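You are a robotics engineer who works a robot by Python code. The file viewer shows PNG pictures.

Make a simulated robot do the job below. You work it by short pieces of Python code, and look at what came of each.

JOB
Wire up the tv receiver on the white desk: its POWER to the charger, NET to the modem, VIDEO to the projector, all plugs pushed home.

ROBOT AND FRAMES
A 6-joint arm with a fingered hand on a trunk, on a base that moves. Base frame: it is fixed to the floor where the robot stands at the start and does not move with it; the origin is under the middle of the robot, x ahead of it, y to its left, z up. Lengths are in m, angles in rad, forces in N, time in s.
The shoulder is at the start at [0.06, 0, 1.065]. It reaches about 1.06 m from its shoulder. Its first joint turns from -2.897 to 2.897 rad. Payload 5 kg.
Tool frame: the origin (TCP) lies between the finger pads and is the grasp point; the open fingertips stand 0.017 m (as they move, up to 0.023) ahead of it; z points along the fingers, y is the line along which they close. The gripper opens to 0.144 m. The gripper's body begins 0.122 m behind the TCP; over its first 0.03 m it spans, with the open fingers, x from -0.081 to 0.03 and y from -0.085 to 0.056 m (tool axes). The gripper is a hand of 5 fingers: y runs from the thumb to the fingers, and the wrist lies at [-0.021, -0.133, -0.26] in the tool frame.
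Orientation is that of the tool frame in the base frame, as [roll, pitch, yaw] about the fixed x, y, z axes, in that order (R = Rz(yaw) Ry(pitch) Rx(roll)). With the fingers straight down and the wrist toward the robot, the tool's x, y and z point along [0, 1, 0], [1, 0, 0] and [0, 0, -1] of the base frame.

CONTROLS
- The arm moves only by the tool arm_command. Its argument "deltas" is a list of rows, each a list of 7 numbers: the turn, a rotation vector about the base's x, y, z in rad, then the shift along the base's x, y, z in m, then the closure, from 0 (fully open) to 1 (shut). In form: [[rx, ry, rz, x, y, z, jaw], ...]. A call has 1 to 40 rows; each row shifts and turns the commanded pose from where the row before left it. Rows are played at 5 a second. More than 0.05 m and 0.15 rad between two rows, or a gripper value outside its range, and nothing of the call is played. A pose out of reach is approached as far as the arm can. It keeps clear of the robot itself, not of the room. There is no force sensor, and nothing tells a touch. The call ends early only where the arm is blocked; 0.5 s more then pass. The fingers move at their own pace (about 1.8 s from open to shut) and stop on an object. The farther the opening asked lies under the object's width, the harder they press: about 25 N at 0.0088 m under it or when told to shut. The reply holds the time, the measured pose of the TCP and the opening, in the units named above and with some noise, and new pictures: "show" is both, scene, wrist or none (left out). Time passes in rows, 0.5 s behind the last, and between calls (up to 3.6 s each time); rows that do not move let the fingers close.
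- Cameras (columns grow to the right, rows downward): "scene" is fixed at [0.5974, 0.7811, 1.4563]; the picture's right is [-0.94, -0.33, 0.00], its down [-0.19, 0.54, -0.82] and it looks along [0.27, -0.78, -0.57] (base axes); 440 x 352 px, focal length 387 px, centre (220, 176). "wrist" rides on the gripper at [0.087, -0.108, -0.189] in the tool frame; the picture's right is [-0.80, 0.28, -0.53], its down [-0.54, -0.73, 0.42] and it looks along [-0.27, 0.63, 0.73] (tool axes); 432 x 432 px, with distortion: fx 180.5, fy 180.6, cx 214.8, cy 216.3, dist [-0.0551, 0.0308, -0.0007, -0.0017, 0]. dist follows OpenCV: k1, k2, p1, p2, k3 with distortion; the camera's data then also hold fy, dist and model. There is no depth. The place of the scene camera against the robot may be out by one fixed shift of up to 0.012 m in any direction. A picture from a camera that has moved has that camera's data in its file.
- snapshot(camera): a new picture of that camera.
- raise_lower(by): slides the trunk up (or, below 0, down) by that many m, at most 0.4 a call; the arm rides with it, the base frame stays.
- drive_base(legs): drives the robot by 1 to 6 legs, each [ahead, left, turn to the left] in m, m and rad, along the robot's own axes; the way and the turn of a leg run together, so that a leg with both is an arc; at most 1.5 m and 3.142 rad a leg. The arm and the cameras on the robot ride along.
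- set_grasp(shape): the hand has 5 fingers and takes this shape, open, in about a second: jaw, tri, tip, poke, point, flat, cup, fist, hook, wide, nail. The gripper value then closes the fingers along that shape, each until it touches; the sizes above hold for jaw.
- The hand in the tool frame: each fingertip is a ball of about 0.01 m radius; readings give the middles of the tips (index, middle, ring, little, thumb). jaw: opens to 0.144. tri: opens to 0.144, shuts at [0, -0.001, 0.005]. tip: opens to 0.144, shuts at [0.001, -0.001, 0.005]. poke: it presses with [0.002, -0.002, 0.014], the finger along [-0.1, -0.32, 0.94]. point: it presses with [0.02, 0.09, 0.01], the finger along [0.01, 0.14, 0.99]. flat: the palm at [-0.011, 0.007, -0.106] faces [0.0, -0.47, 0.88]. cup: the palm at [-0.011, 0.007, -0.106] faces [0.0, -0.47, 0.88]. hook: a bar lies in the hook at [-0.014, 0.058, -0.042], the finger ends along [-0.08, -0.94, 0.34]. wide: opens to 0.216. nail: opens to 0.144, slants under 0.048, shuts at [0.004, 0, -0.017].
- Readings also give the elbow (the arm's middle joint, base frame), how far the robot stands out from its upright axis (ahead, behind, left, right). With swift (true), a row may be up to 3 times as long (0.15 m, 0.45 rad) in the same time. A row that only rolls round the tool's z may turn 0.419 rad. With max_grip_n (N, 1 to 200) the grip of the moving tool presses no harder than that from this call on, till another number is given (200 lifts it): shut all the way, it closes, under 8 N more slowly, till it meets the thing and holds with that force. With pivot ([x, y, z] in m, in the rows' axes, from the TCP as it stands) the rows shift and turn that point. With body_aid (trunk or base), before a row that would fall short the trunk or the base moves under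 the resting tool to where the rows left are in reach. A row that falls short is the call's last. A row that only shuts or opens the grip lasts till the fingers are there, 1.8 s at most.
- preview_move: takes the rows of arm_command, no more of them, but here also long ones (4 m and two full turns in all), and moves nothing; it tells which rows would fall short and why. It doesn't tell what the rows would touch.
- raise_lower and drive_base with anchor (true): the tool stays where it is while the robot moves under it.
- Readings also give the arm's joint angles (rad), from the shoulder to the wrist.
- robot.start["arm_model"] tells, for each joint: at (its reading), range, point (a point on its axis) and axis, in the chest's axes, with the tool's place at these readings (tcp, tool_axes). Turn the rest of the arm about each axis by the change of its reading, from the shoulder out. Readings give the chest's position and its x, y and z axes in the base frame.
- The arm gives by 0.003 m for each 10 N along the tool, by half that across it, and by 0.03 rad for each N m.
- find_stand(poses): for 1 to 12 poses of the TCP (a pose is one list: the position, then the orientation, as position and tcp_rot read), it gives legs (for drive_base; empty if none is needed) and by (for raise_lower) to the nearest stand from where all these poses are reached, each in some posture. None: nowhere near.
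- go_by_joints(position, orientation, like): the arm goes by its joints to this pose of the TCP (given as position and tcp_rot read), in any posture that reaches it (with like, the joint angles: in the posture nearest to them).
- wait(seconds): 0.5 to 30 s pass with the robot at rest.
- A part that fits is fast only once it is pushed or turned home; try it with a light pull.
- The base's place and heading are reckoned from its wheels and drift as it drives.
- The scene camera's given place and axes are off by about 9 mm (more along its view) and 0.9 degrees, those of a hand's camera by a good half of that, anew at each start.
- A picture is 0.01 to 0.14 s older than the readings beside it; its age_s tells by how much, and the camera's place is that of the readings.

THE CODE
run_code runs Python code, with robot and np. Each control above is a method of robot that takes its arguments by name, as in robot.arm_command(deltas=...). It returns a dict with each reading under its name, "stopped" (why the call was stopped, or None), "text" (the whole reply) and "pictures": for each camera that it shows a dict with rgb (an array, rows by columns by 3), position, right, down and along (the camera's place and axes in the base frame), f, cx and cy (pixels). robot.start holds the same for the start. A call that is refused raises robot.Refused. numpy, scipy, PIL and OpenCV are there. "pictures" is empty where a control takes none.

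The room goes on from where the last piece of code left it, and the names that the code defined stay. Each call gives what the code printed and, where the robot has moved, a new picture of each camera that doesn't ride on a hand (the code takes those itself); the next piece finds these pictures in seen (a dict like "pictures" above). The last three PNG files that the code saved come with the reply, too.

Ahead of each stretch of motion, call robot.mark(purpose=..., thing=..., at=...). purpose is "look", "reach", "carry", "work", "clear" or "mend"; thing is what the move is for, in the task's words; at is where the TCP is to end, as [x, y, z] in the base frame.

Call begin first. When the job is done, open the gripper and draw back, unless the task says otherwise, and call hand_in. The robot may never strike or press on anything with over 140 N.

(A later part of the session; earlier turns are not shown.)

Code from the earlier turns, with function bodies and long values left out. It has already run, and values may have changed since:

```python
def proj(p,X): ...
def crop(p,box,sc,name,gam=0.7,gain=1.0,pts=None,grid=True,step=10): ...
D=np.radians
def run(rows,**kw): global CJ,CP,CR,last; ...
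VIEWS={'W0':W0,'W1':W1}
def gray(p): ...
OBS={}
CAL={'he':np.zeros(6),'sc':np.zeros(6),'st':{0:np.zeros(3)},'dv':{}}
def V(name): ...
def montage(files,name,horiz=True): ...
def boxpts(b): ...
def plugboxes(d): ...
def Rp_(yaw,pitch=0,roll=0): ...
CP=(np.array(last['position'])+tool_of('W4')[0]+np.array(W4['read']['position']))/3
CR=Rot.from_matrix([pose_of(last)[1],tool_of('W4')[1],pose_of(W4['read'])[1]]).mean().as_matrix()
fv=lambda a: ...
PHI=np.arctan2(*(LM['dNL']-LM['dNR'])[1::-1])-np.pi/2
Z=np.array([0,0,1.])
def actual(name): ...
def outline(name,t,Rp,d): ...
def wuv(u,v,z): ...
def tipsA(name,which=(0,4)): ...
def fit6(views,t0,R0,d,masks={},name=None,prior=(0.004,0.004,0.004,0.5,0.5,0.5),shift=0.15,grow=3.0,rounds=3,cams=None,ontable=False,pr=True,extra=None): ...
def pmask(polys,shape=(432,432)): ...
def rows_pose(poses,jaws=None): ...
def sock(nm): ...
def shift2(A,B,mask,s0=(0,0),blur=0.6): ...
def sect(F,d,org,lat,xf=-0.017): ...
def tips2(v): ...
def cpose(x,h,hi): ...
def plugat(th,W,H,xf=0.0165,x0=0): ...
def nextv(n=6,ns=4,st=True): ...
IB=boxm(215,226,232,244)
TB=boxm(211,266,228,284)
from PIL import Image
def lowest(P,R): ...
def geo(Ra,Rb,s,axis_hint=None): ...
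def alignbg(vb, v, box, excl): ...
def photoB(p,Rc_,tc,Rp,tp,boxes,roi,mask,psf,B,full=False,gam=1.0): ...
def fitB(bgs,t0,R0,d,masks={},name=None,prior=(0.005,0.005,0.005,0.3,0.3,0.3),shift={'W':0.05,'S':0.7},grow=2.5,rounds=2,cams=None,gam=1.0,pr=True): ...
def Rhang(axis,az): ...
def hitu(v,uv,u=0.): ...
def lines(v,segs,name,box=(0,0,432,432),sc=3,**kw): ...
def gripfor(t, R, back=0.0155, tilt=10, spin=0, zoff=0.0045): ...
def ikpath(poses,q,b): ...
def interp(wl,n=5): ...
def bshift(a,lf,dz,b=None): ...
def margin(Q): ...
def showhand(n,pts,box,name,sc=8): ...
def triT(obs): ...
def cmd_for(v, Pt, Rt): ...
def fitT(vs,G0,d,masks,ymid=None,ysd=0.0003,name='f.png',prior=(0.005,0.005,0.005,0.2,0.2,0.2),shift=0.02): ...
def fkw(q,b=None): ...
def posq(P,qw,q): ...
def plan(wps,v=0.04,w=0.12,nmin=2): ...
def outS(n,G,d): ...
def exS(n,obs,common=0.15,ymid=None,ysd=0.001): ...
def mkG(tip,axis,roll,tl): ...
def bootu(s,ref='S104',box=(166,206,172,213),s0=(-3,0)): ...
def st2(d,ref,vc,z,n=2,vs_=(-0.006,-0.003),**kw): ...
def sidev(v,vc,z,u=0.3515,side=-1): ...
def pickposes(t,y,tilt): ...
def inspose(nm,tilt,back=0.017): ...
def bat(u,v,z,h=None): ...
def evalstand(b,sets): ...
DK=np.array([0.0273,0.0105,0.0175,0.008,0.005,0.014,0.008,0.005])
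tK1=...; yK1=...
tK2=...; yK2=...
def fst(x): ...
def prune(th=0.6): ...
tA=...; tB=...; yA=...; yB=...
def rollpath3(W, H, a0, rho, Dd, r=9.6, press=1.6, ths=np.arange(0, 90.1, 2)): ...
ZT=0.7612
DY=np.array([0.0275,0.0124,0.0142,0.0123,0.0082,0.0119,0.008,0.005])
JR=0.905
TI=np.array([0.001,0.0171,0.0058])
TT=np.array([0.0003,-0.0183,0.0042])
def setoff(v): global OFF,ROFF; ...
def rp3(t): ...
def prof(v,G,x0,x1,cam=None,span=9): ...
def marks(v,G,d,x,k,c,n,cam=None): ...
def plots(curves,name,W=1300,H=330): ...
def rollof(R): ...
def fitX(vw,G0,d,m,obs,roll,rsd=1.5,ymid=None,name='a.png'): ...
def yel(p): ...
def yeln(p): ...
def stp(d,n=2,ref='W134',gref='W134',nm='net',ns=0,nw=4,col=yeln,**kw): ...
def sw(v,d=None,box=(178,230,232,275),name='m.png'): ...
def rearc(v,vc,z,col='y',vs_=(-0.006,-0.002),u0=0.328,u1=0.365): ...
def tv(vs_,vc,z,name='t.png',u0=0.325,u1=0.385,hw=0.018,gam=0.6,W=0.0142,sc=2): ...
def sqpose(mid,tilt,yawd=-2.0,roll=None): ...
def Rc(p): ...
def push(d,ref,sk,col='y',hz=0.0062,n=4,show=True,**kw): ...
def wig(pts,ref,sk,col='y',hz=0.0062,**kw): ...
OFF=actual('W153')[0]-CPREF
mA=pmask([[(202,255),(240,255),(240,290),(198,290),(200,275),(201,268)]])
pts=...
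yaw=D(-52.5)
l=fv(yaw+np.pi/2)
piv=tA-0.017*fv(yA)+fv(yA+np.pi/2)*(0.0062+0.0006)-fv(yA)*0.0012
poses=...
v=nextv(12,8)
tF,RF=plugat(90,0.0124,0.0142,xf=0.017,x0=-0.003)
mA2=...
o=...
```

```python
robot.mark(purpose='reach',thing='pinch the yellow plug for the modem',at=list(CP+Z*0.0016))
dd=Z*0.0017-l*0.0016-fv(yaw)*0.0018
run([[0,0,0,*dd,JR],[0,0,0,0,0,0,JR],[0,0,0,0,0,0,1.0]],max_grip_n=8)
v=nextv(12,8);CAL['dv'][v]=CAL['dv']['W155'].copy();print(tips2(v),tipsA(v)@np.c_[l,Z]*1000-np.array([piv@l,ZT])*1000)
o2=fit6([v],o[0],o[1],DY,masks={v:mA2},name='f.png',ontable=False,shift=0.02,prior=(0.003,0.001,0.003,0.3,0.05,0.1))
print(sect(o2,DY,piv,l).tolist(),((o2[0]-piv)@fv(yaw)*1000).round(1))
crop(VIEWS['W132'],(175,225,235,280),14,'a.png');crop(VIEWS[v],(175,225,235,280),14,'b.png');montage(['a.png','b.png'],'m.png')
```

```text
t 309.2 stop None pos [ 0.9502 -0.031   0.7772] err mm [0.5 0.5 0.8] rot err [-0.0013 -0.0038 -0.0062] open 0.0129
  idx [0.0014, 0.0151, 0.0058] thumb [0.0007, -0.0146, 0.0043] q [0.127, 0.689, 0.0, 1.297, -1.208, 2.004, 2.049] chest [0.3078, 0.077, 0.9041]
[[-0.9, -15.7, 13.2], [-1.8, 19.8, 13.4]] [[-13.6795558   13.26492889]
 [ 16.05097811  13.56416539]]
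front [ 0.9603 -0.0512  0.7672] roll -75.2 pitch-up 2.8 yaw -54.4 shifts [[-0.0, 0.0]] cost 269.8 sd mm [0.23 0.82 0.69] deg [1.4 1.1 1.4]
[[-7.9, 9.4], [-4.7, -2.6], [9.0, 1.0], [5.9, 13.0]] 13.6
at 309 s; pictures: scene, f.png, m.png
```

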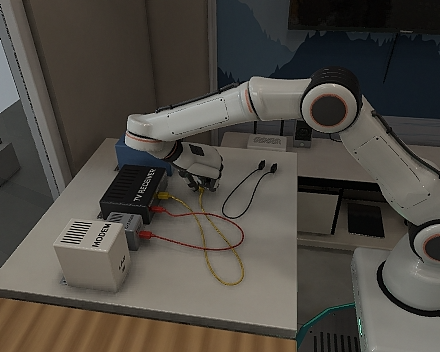

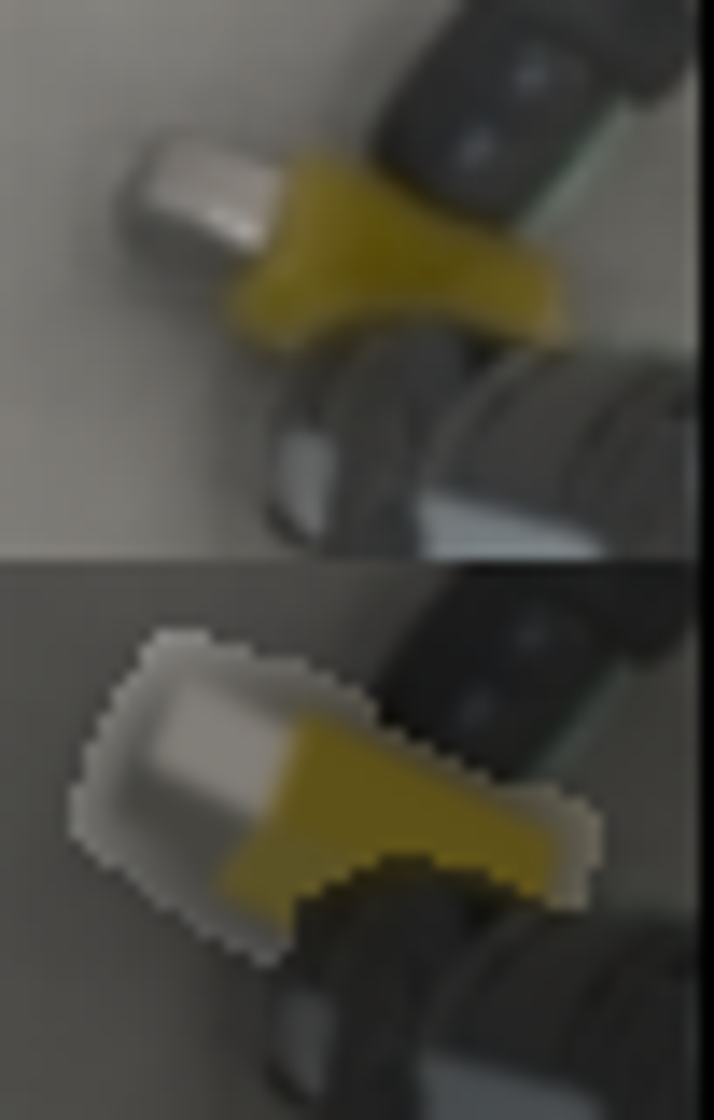

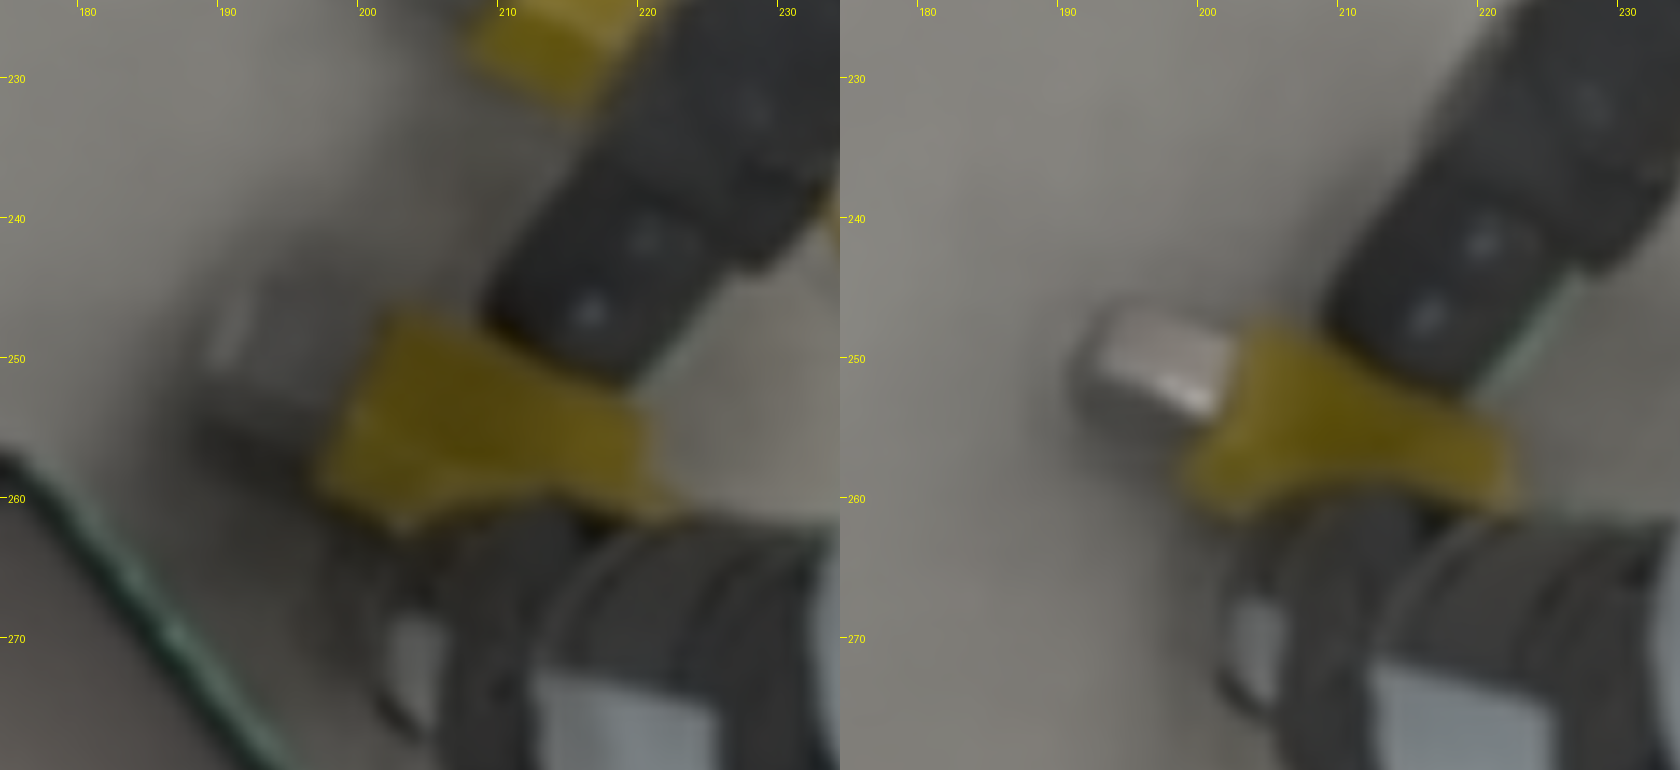

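```python
fs=[]
for w in ('W156','W157'):
    for th0 in (0,25,90):
        t0_=piv+fv(yaw)*0.0145+l*0.001+Z*0.0075;R0_=Rp_(yaw,0,-D(th0))
        o=fit6([w],t0_,R0_,DY,masks={w:mA2},name='f%s%d.png'%(w,th0),ontable=True,shift=0.02,prior=(0.005,0.005,0.005,0.15,0.03,0.1));fs.append('f%s%d.png'%(w,th0))
        print('   ',w,th0,sect(o,DY,piv,l).tolist(),((o[0]-piv)@fv(yaw)*1000).round(1))
montage(fs,'f.png');im=Image.open('f.png');im.resize((1800,int(im.height*1800/im.width))).save('f.png')
for w in ('S155','S156','S157'): crop(VIEWS[w],(188,176,218,200),20,w+'.png',gam=0.6)
montage([w+'.png' for w in ('S155','S156','S157')],'m.png')
```

```text
front [ 0.9622 -0.0522  0.769 ] roll -7.2 pitch-up 0.1 yaw -50.6 shifts [[0.0, 0.0]] cost 168.6 sd mm [0.19 0.26 0.28] deg [1.8 1.3 0.9]
    W156 0 [[-6.8, 1.5], [5.5, -0.0], [7.3, 14.1], [-5.0, 15.6]] 15.5
front [ 0.9621 -0.0522  0.7691] roll -8.7 pitch-up 0.1 yaw -50.9 shifts [[-0.0, 0.0]] cost 169.2 sd mm [0.19 0.23 0.31] deg [1.9 1.4 0.7]
    W156 25 [[-6.9, 1.8], [5.3, -0.1], [7.5, 14.0], [-4.7, 15.9]] 15.5
front [ 0.9618 -0.0524  0.7694] roll -83.2 pitch-up 2.6 yaw -51.9 shifts [[-0.0, 0.0]] cost 184.0 sd mm [0.22 0.45 0.38] deg [2.3 1.  1.6]
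    W156 90 [[-7.5, 12.7], [-6.1, 0.4], [8.0, 2.1], [6.6, 14.4]] 15.5
front [ 0.9611 -0.0509  0.7694] roll -8.6 pitch-up 0.6 yaw -55.0 shifts [[-0.0, -0.0]] cost 242.7 sd mm [0.13 0.27 0.31] deg [1.7 0.9 0.6]
    W157 0 [[-5.7, 1.9], [6.5, 0.0], [8.7, 14.1], [-3.6, 15.9]] 13.8
front [ 0.9612 -0.051   0.7697] roll -9.6 pitch-up 1.1 yaw -55.0 shifts [[0.0, -0.0]] cost 245.0 sd mm [0.16 0.24 0.39] deg [1.6 1.1 0.6]
    W157 25 [[-5.7, 2.2], [6.5, 0.1], [8.9, 14.1], [-3.3, 16.2]] 13.9
front [ 0.9616 -0.0505  0.7697] roll -74.9 pitch-up 1.6 yaw -55.2 shifts [[-0.0, 0.0]] cost 274.8 sd mm [0.18 0.37 0.31] deg [1.4 0.9 1.2]
    W157 90 [[-6.2, 12.2], [-3.0, 0.2], [10.7, 3.9], [7.4, 15.9]] 13.8
at 309 s; pictures: f.png, m.png
```

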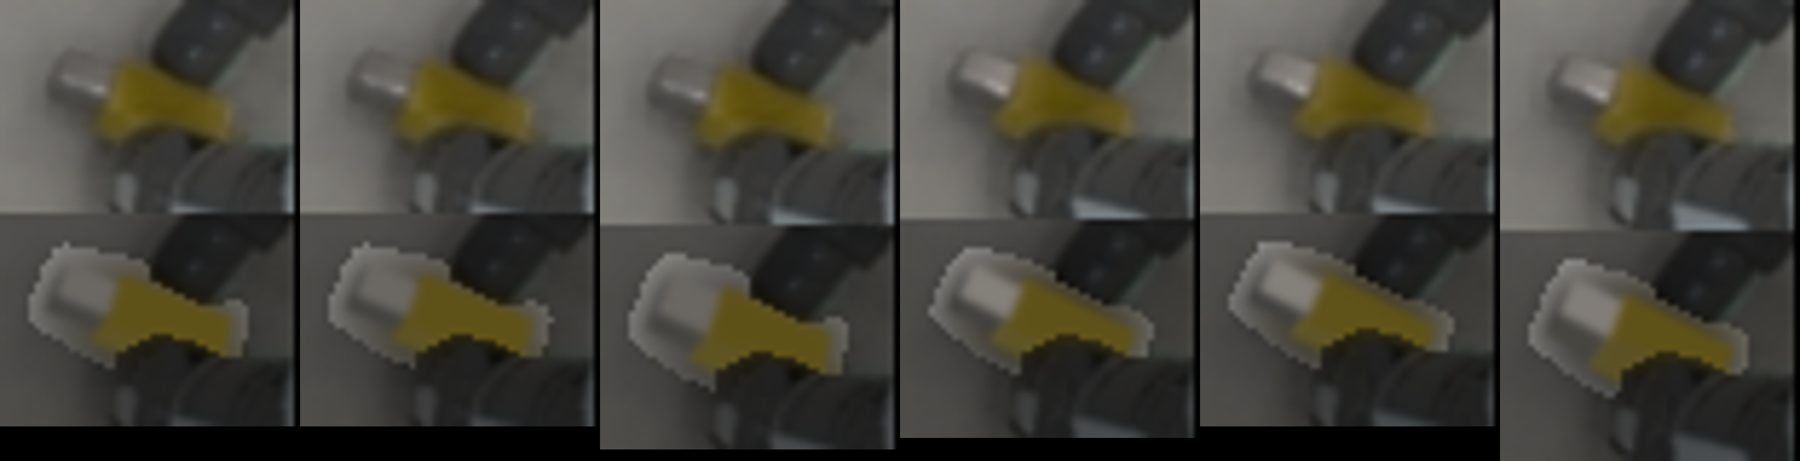

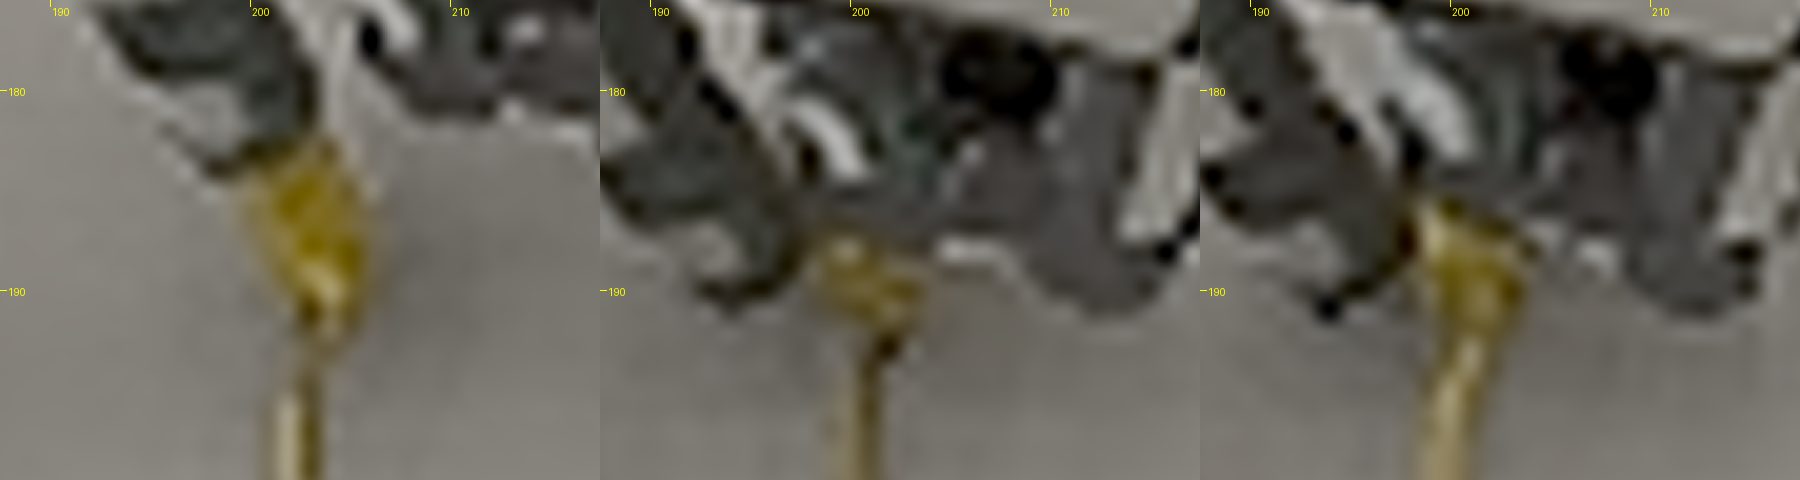

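```python
lB=fv(yB+np.pi/2);pivB=tB-0.017*fv(yB)+lB*0.0062;pivB[2]=ZT
for w in ('W130','W131','W132'):
    P,R=actual(w);print(w,((np.array([P+R@TI,P+R@TT])-pivB)@np.c_[fv(yB),lB,Z]*1000).round(1).tolist(),'read tips',VIEWS[w]['read']['fingertips'][0],VIEWS[w]['read']['fingertips'][4],'read z',VIEWS[w]['read']['position'][2],'seen z',P[2].round(4),'open',VIEWS[w]['read']['opening'])
for w in ('W155','W156','W157'):
    P,R=actual(w);print(w,tips2(w),'read tips',VIEWS[w]['read']['fingertips'][0],VIEWS[w]['read']['fingertips'][4],'read z',VIEWS[w]['read']['position'][2],'seen z',P[2].round(4),'open',VIEWS[w]['read']['opening'])
for w in ('W131','W132','W155','W156','W157'): print(w,'thumb',shift2(gray(VIEWS['W130']),gray(VIEWS[w]),TB),'idx',shift2(gray(VIEWS['W130']),gray(VIEWS[w]),IB))
for w in ('W130','W155'): crop(VIEWS[w],(175,235,235,290),14,w+'.png',pts=outline(w,*((tB,Rp_(yB)) if w=='W130' else (tA,Rp_(yA))),DY)[::3])
montage(['W130.png','W155.png'],'m.png')
for w in ('S130','S131','S155','S156'):
    c_=proj(V(w),tipsA('W'+w[1:]));x0_,y0_=(c_[1]+[-14,-16]).round().astype(int);crop(VIEWS[w],(x0_,y0_,x0_+36,y0_+30),12,w+'.png',gam=0.6,pts=c_)
montage([w+'.png' for w in ('S130','S131','S155','S156')],'s.png')
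```

```text
W130 [[0.3, -31.8, 32.2], [-0.6, 3.6, 34.0]] read tips [0.0012, 0.0168, 0.0059] [0.0008, -0.0192, 0.0042] read z 0.7986 seen z 0.7993 open 0.0143
W131 [[0.1, -13.4, 12.5], [-0.8, 22.0, 12.7]] read tips [0.0012, 0.0168, 0.0059] [-0.0002, -0.0176, 0.0031] read z 0.7795 seen z 0.7787 open 0.0142
W132 [[0.1, -13.0, 12.5], [-0.9, 22.4, 12.6]] read tips [0.0018, 0.0149, 0.0053] [0.0002, -0.0167, 0.0046] read z 0.7794 seen z 0.7787 open 0.0115
W155 [[-0.5, -32.5, 33.8], [-0.5, 2.9, 35.5]] read tips [0.001, 0.0161, 0.0047] [-0.0002, -0.0182, 0.0037] read z 0.7986 seen z 0.8005 open 0.0144
W156 [[1.1, -14.6, 12.6], [0.2, 20.8, 12.8]] read tips [0.0018, 0.0182, 0.0058] [0.0004, -0.0142, 0.0035] read z 0.7775 seen z 0.7786 open 0.0136
W157 [[-0.9, -15.7, 13.2], [-1.8, 19.8, 13.4]] read tips [0.0014, 0.0151, 0.0058] [0.0007, -0.0146, 0.0043] read z 0.7772 seen z 0.7793 open 0.0129
W131 thumb (array([ 0.37, -0.58]), np.float64(0.96)) idx (array([ 1.08, -0.38]), np.float64(0.909))
W132 thumb (array([ 0.69, -2.27]), np.float64(0.964)) idx (array([-0.17,  0.15]), np.float64(0.888))
W155 thumb (array([ 0.09, -0.79]), np.float64(0.995)) idx (array([0.01, 0.33]), np.float64(0.991))
W156 thumb (array([ 0.81, -2.57]), np.float64(0.978)) idx (array([0.24, 0.09]), np.float64(0.979))
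W157 thumb (array([ 0.3 , -2.54]), np.float64(0.989)) idx (array([-0.51,  1.11]), np.float64(0.979))
at 309 s; pictures: m.png, s.png
```

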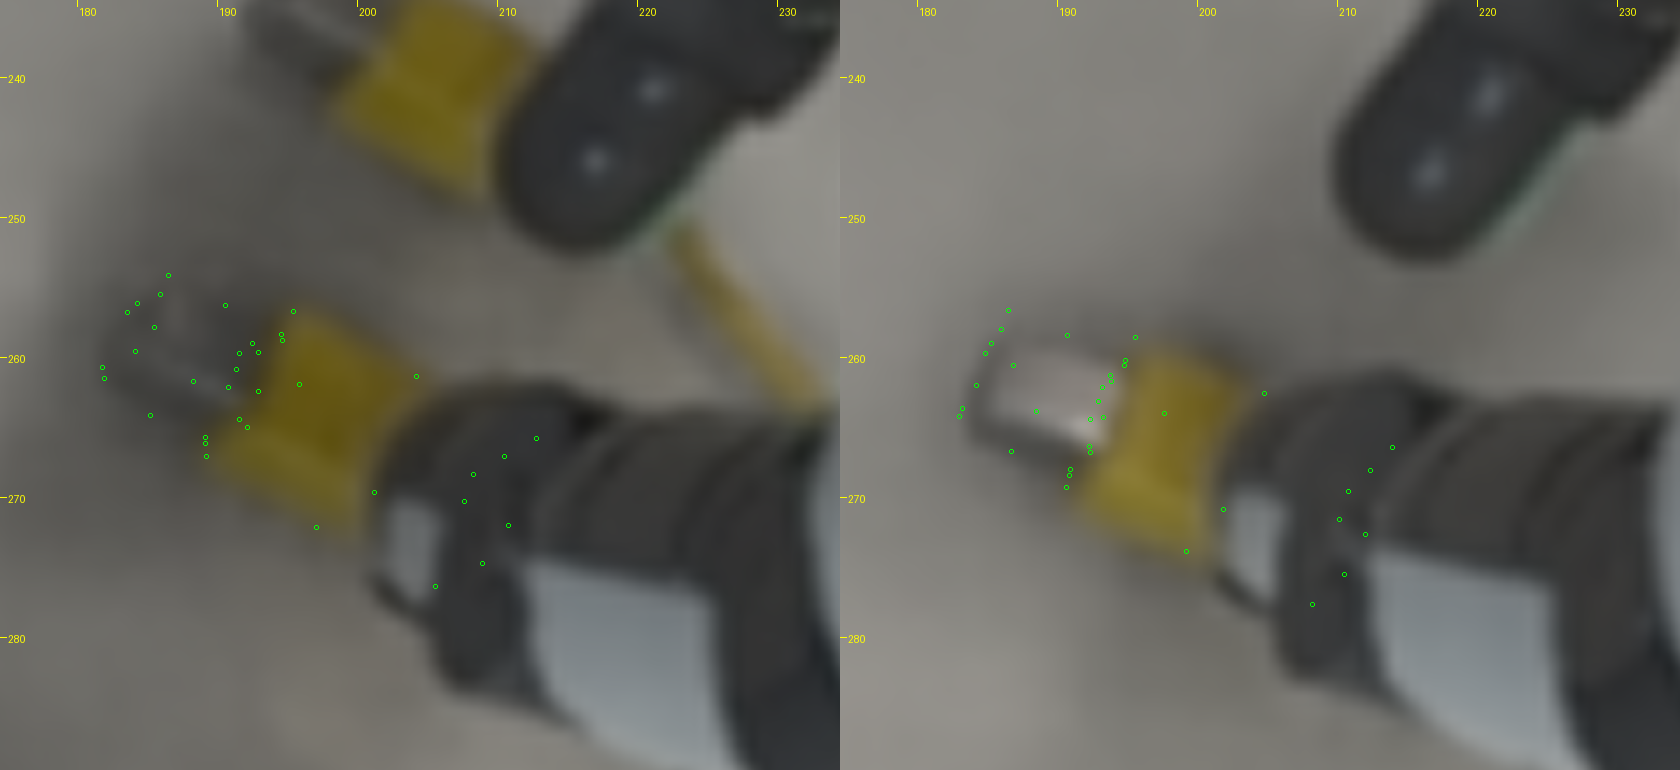

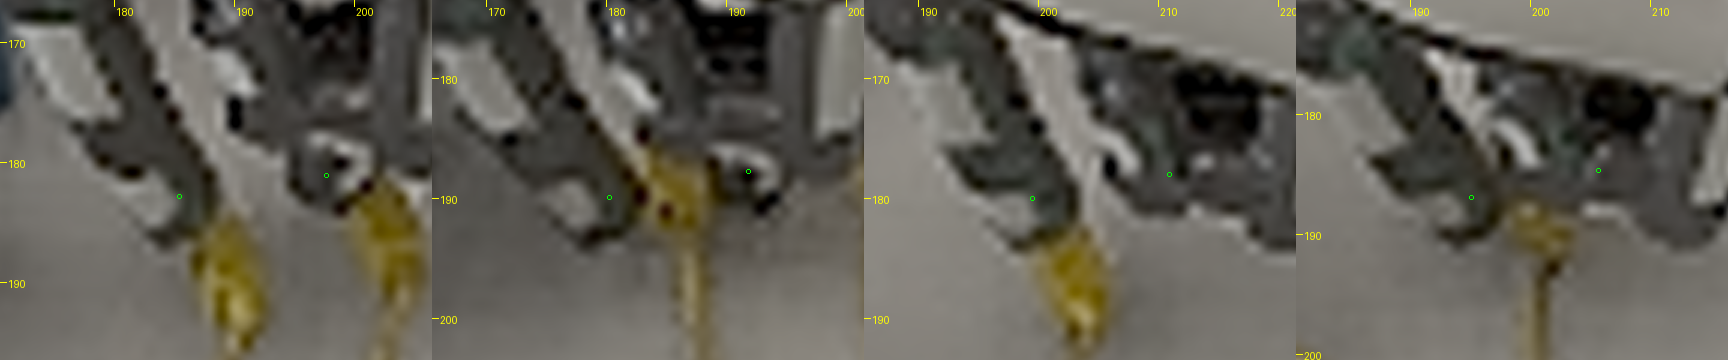

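```python
tA=piv+fv(yaw)*0.0138+l*0.0003+Z*0.0071;yA=D(-55)
yaw=yA;l=fv(yaw+np.pi/2);TILT=D(5);piv=tA-0.018*fv(yaw)+l*0.0062;piv[2]=ZT
Pg_,Rg_=cpose(4,31,29.2)
robot.mark(purpose='mend',thing='yellow plug still standing: set the thumb on it again',at=list(Pg_))
run([[0,0,0,0,0,0,0.88]],max_grip_n=25)
rows=plan([(CP+Z*0.016,geo(CR,Rg_,0.4),0.885,0.01),(Pg_+Z*0.002,Rg_,JR,0.01),(Pg_,Rg_,JR,0.005)])
run(rows)
v=nextv(12,8);CAL['dv'][v]=CAL['dv']['W155'].copy();setoff(v);print(tips2(v))
o=fit6([v],tA,Rp_(yA),DY,masks={v:mA},name='f.png',ontable=True,shift=0.02,prior=(0.003,0.003,0.003,0.005,0.005,0.05))
print(sect(o,DY,piv,l,xf=-0.018).tolist(),((o[0]-piv)@fv(yaw)*1000).round(1),'thumb',shift2(gray(VIEWS['W130']),gray(VIEWS[v]),TB)[0])
crop(VIEWS[v],(175,235,235,290),14,'a.png',pts=outline(v,o[0],o[1],DY)[::2]);crop(VIEWS['S'+v[1:]],(180,165,225,200),22,'b.png');montage(['a.png','b.png'],'m.png')
```

```text
t 309.9 stop None pos [ 0.9512 -0.0306  0.777 ] err mm [1.5 0.9 0.6] rot err [ 0.0007 -0.0047 -0.0027] open 0.017
  idx [0.002, 0.019, 0.0061] thumb [0.0018, -0.0156, 0.0031] q [0.127, 0.689, 0.0, 1.299, -1.206, 2.004, 2.049] chest [0.3077, 0.077, 0.9041]
t 311.4 stop None pos [ 0.9406 -0.035   0.7939] err mm [ 0.2  1.  -0.5] rot err [-0.0056 -0.0014  0.0037] open 0.0147
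  idx [0.0005, 0.0177, 0.0051] thumb [-0.0006, -0.0175, 0.0045] q [0.195, 0.688, 0.0, 1.216, -1.164, 2.129, 1.841] chest [0.3078, 0.077, 0.9041]
OFF [ 1.2 -5.1  1.9] [-0.0043 -0.0009 -0.0072]
[[0.6, -32.2, 29.3], [-0.4, 3.2, 31.1]]
front [ 0.9604 -0.0521  0.7683] roll 0.0 pitch-up 0.0 yaw -54.6 shifts [[0.0, -0.0]] cost 46.8 sd mm [0.25 0.29 0.21] deg [0.3 0.3 1.2]
[[-13.2, -0.0], [-0.8, 0.0], [-0.8, 14.2], [-13.2, 14.2]] 18.6 thumb [ 0.07 -0.33]
at 311 s; pictures: scene, f.png, m.png
```

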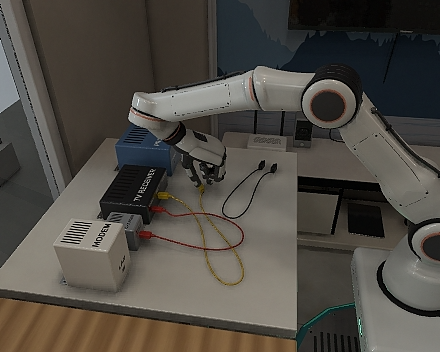

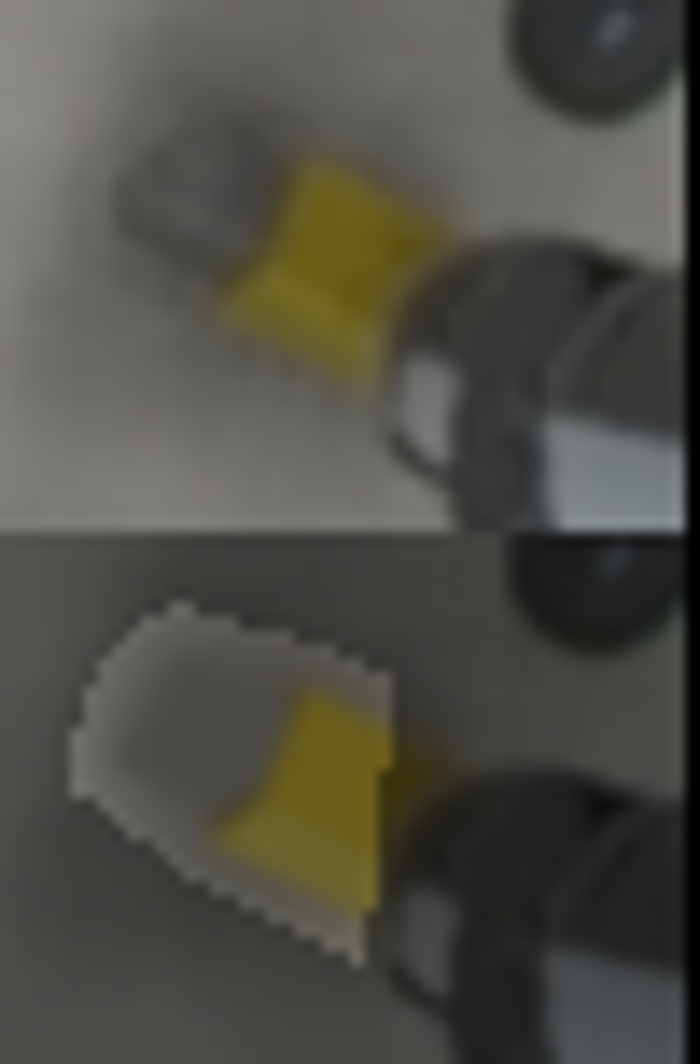

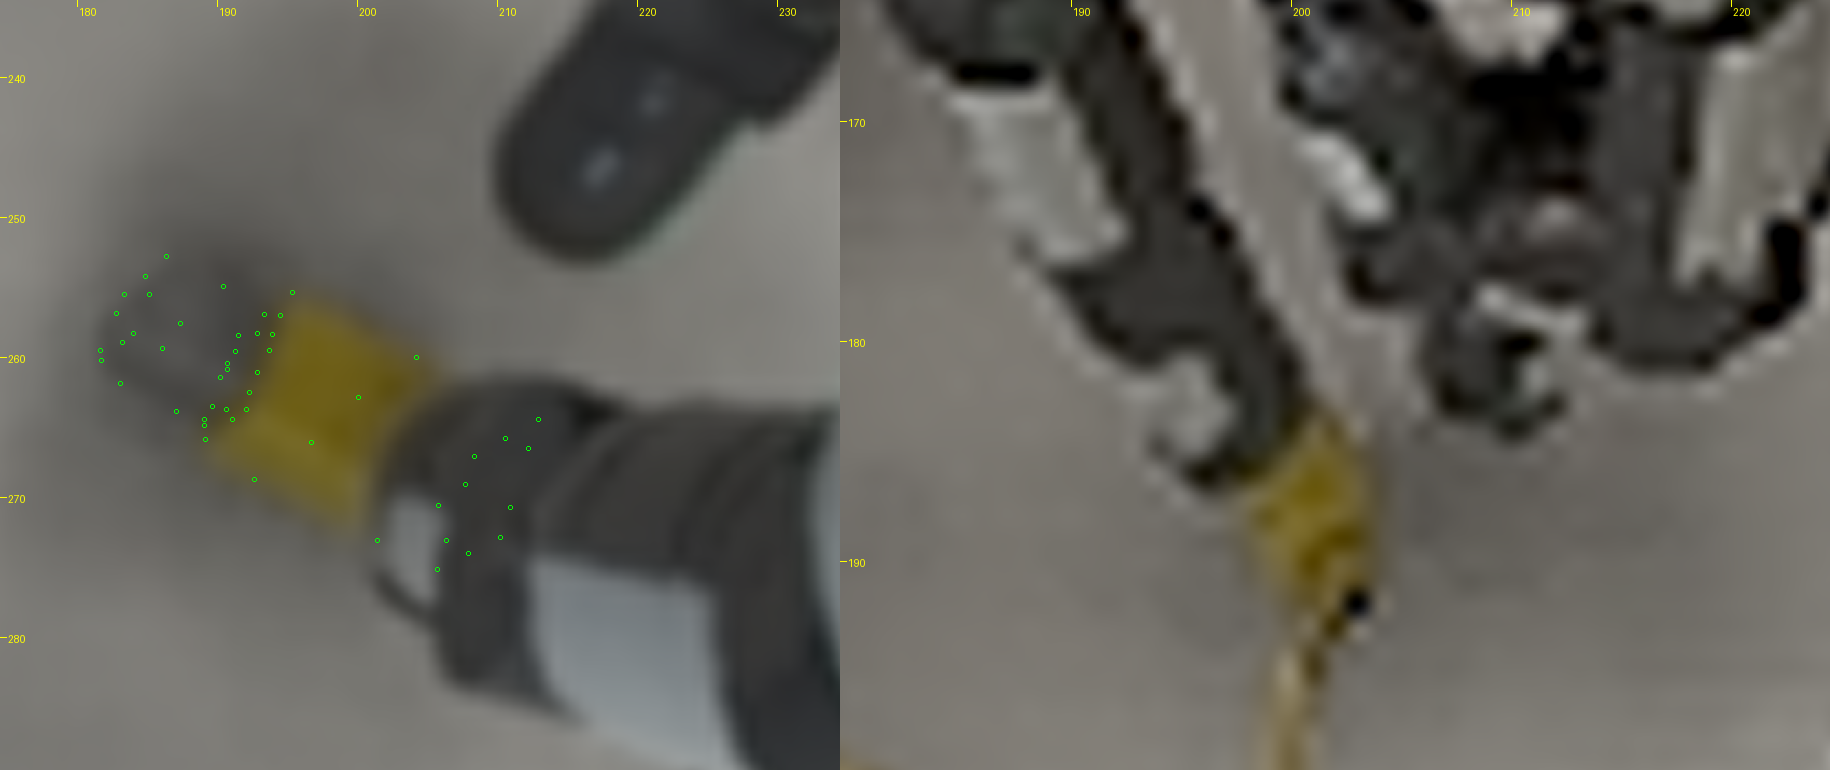

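```python
piv=piv-l*0.0008+fv(yaw)*0.0003
def rpo(t_,dx=0.7,dh=-0.6): a=rp3(t_);return cpose(a[0]+dx,a[1]+dh,a[2]+dh)
poses=[cpose(3.6,26.5,24.7),cpose(3.6,23.5,21.7),cpose(3.6,21.5,19.7)]+[rpo(t_) for t_ in (4,12,21,30)]
robot.mark(purpose='work',thing='roll the yellow plug onto its flat side',at=list(rpo(88)[0]))
run(rows_pose(poses,[JR]*len(poses)))
def chk(ths,ref='W158',W=0.0124,H=0.0142,d=DY,mk=None,x0=0,xf=0.018,sbox=(180,165,225,200)):
    v=nextv(12,8);CAL['dv'][v]=CAL['dv'][ref].copy();print(tips2(v),'thumb px',shift2(gray(VIEWS[ref]),gray(VIEWS[v]),TB)[0],'idx',shift2(gray(VIEWS[ref]),gray(VIEWS[v]),IB)[0]);fs=[];best=None
    for th0 in ths:
        t0_,R0_=plugat(th0,W,H,xf=xf,x0=x0)
        o=fit6([v],t0_,R0_,d,masks={v:mk},name='f%d.png'%th0,ontable=True,shift=0.02,prior=(0.005,0.005,0.005,0.3,0.03,0.1));fs.append('f%d.png'%th0)
        print('   ',th0,sect(o,d,piv,l,xf=-xf).tolist(),((o[0]-piv)@fv(yaw)*1000).round(1))
        if best is None or o[2]<best[2]: best=o
    montage(fs,'f.png')
    crop(VIEWS[v],(175,230,235,285),14,'a.png');crop(VIEWS['S'+v[1:]],sbox,22,'b.png',gam=0.6);montage(['a.png','b.png'],'m.png');return v,best
mTh=pmask([[(200,270),(203,263),(209,259.5),(216,260),(222,262),(240,262),(240,290),(200,290)],[(208,238),(240,238),(240,245),(219,253.5),(212,253),(208,248)]])
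v,o=chk((0,30),mk=mTh)
```

```text
t 313.1 stop None pos [ 0.9472 -0.0308  0.7849] err mm [1.4 2.2 1.9] rot err [-0.0048 -0.0066  0.0039] open 0.0148
  idx [0.0005, 0.0177, 0.0051] thumb [-0.0002, -0.0204, 0.0046] q [0.192, 0.714, 0.0, 1.199, -1.15, 2.115, 1.859] chest [0.3077, 0.0772, 0.9041]
[[1.2, -23.9, 18.7], [0.3, 11.4, 20.7]] thumb px [-0.52  1.7 ] idx [-0.03 -0.03]
front [ 0.965  -0.048   0.7699] roll 19.8 pitch-up -0.4 yaw -56.6 shifts [[-0.0, 0.0]] cost 145.6 sd mm [0.16 0.25 0.38] deg [1.  1.2 1. ]
    0 [[-2.9, 0.1], [8.7, 4.3], [3.9, 17.6], [-7.8, 13.4]] 17.5
front [ 0.9664 -0.0482  0.7706] roll -44.7 pitch-up -1.0 yaw -54.3 shifts [[-0.0, -0.0]] cost 93.1 sd mm [0.2  0.18 0.4 ] deg [1.1 1.4 0.6]
    30 [[-8.6, 9.1], [0.2, 0.3], [10.2, 10.4], [1.4, 19.1]] 18.6
at 313 s; pictures: scene, f.png, m.png
```

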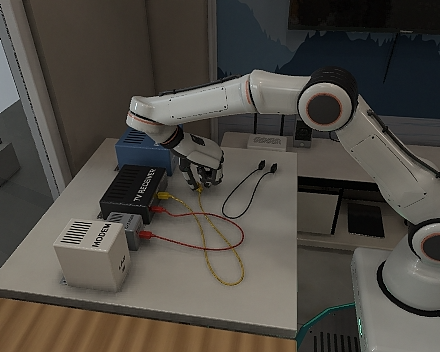

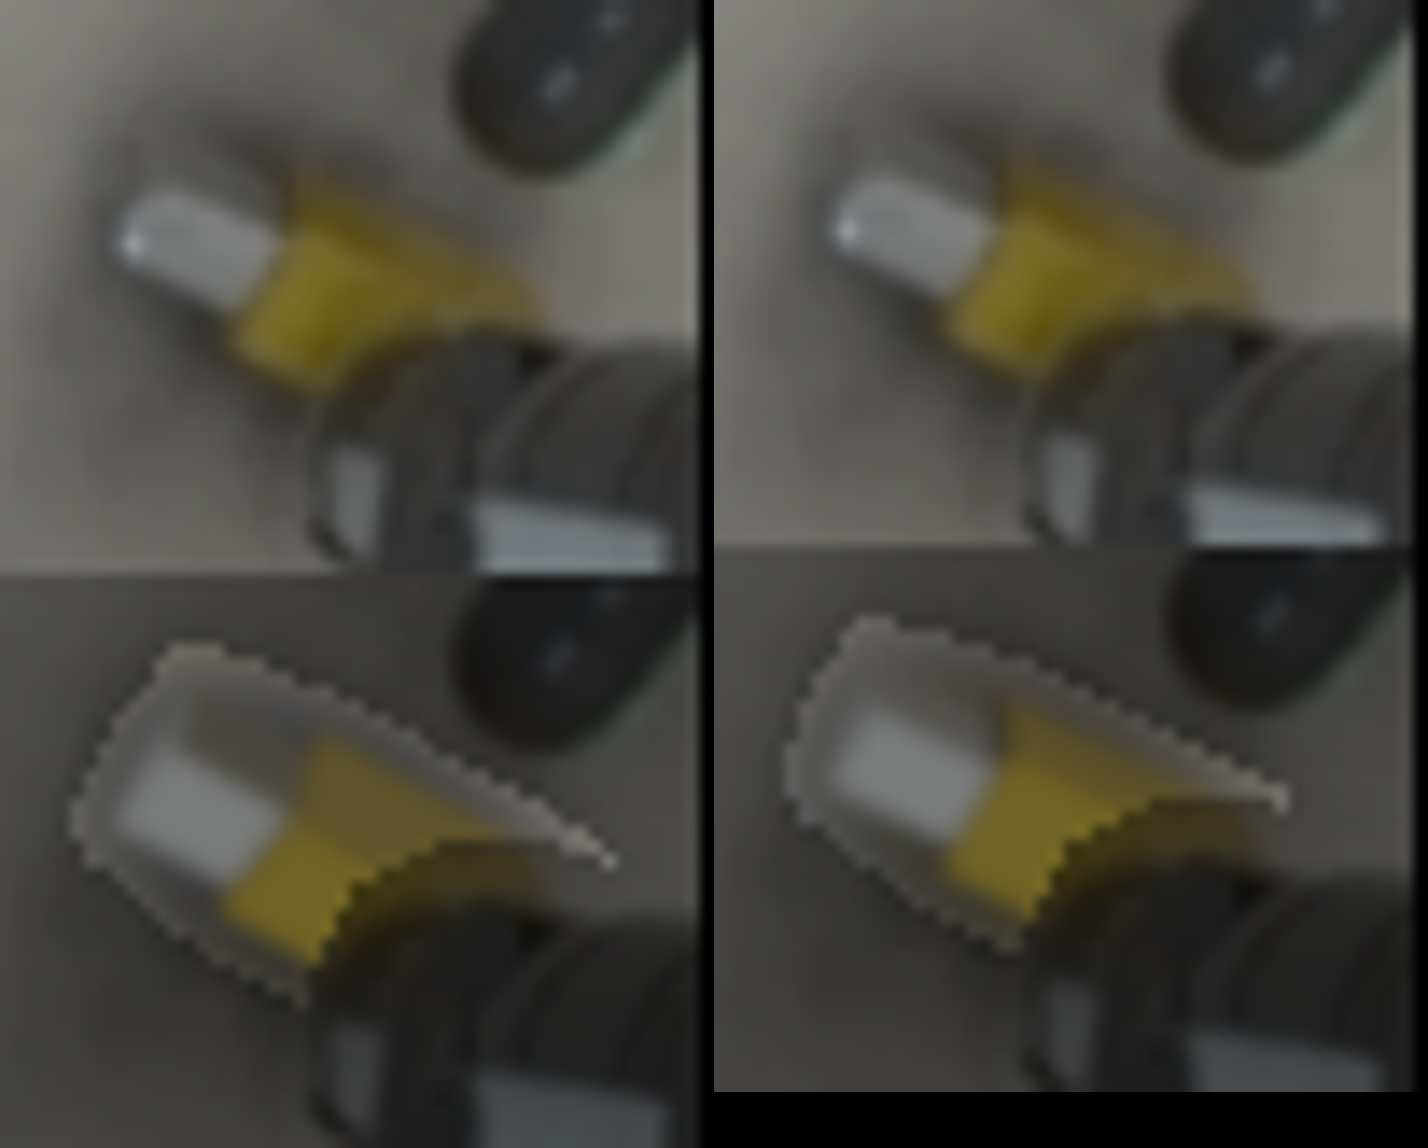

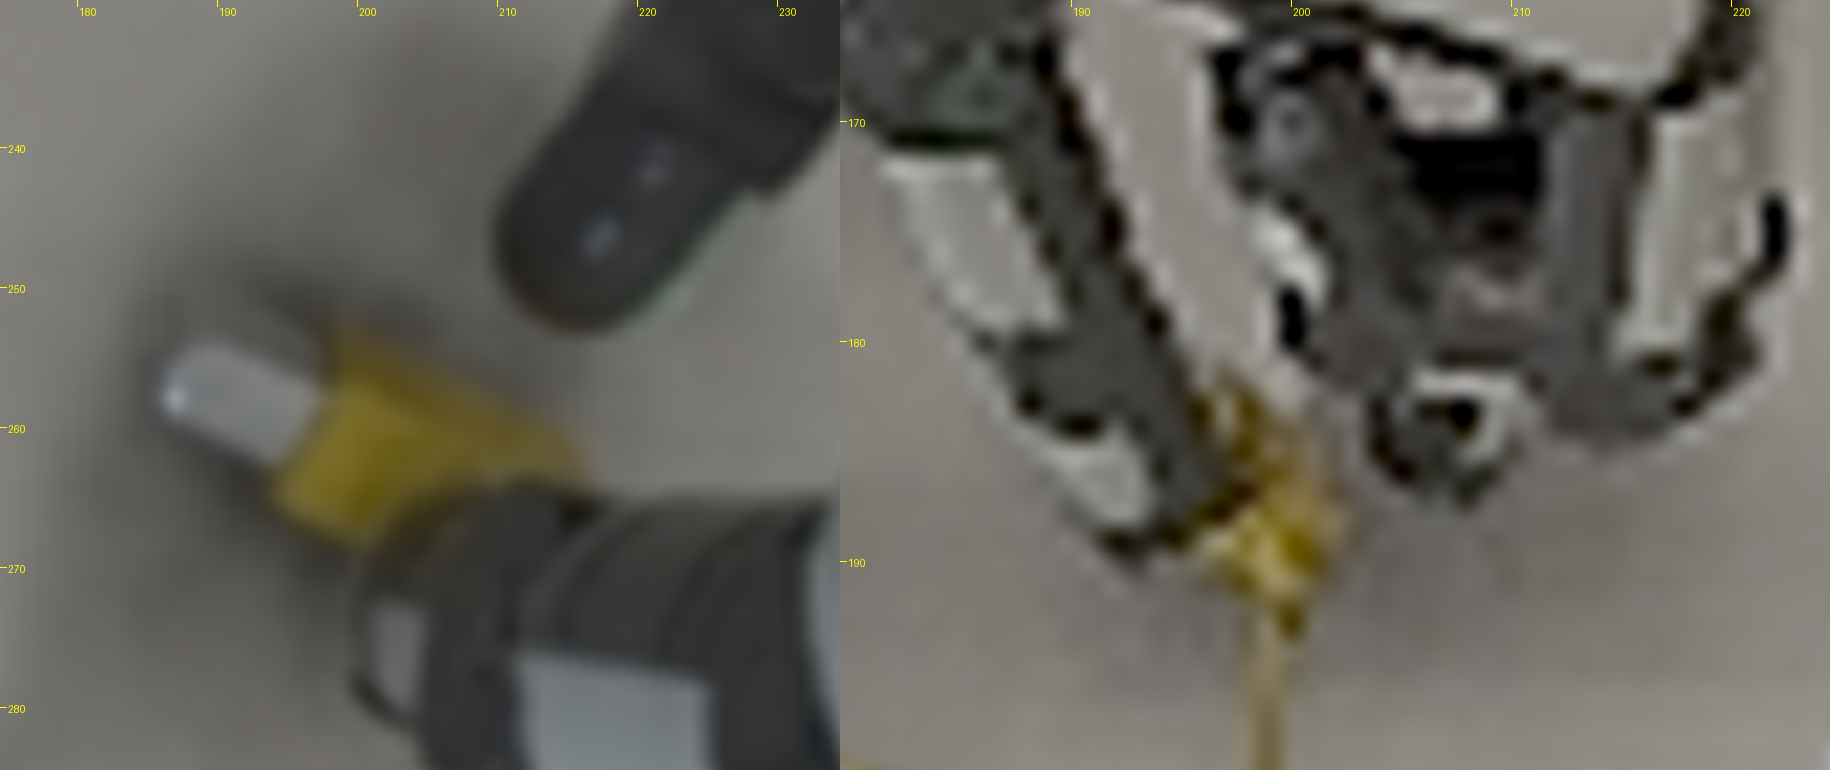

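```python
poses=[rpo(t_) for t_ in (38,46,54)]
run(rows_pose(poses,[JR]*len(poses)))
v,o=chk((60,85),mk=mTh)
```

```text
t 314.3 stop None pos [ 0.9509 -0.0302  0.782 ] err mm [ 0.7 -0.3  1.6] rot err [-0.0077 -0.0026  0.0045] open 0.0155
  idx [0.0022, 0.0128, 0.0053] thumb [0.0009, -0.0163, 0.0032] q [0.188, 0.733, 0.0, 1.176, -1.161, 2.128, 1.852] chest [0.3077, 0.077, 0.9041]
[[2.5, -20.7, 15.5], [1.5, 14.7, 17.4]] thumb px [ 0.06 -0.42] idx [-0.73  1.4 ]
front [ 0.9673 -0.0485  0.7693] roll -70.8 pitch-up -5.6 yaw -58.9 shifts [[0.0, 0.0]] cost 379.7 sd mm [0.12 0.22 0.31] deg [0.8 0.9 0.8]
    60 [[-6.0, 13.4], [-1.8, 1.8], [11.5, 6.4], [7.4, 18.1]] 19.2
front [ 0.9742 -0.044   0.7703] roll -45.1 pitch-up -14.0 yaw -54.1 shifts [[0.0, 0.0]] cost 636.0 sd mm [0.16 0.21 0.24] deg [1.1 0.6 0.6]
    85 [[0.2, 12.9], [8.9, 4.4], [19.0, 14.1], [10.3, 22.6]] 19.6
at 314 s; pictures: scene, f.png, m.png
```

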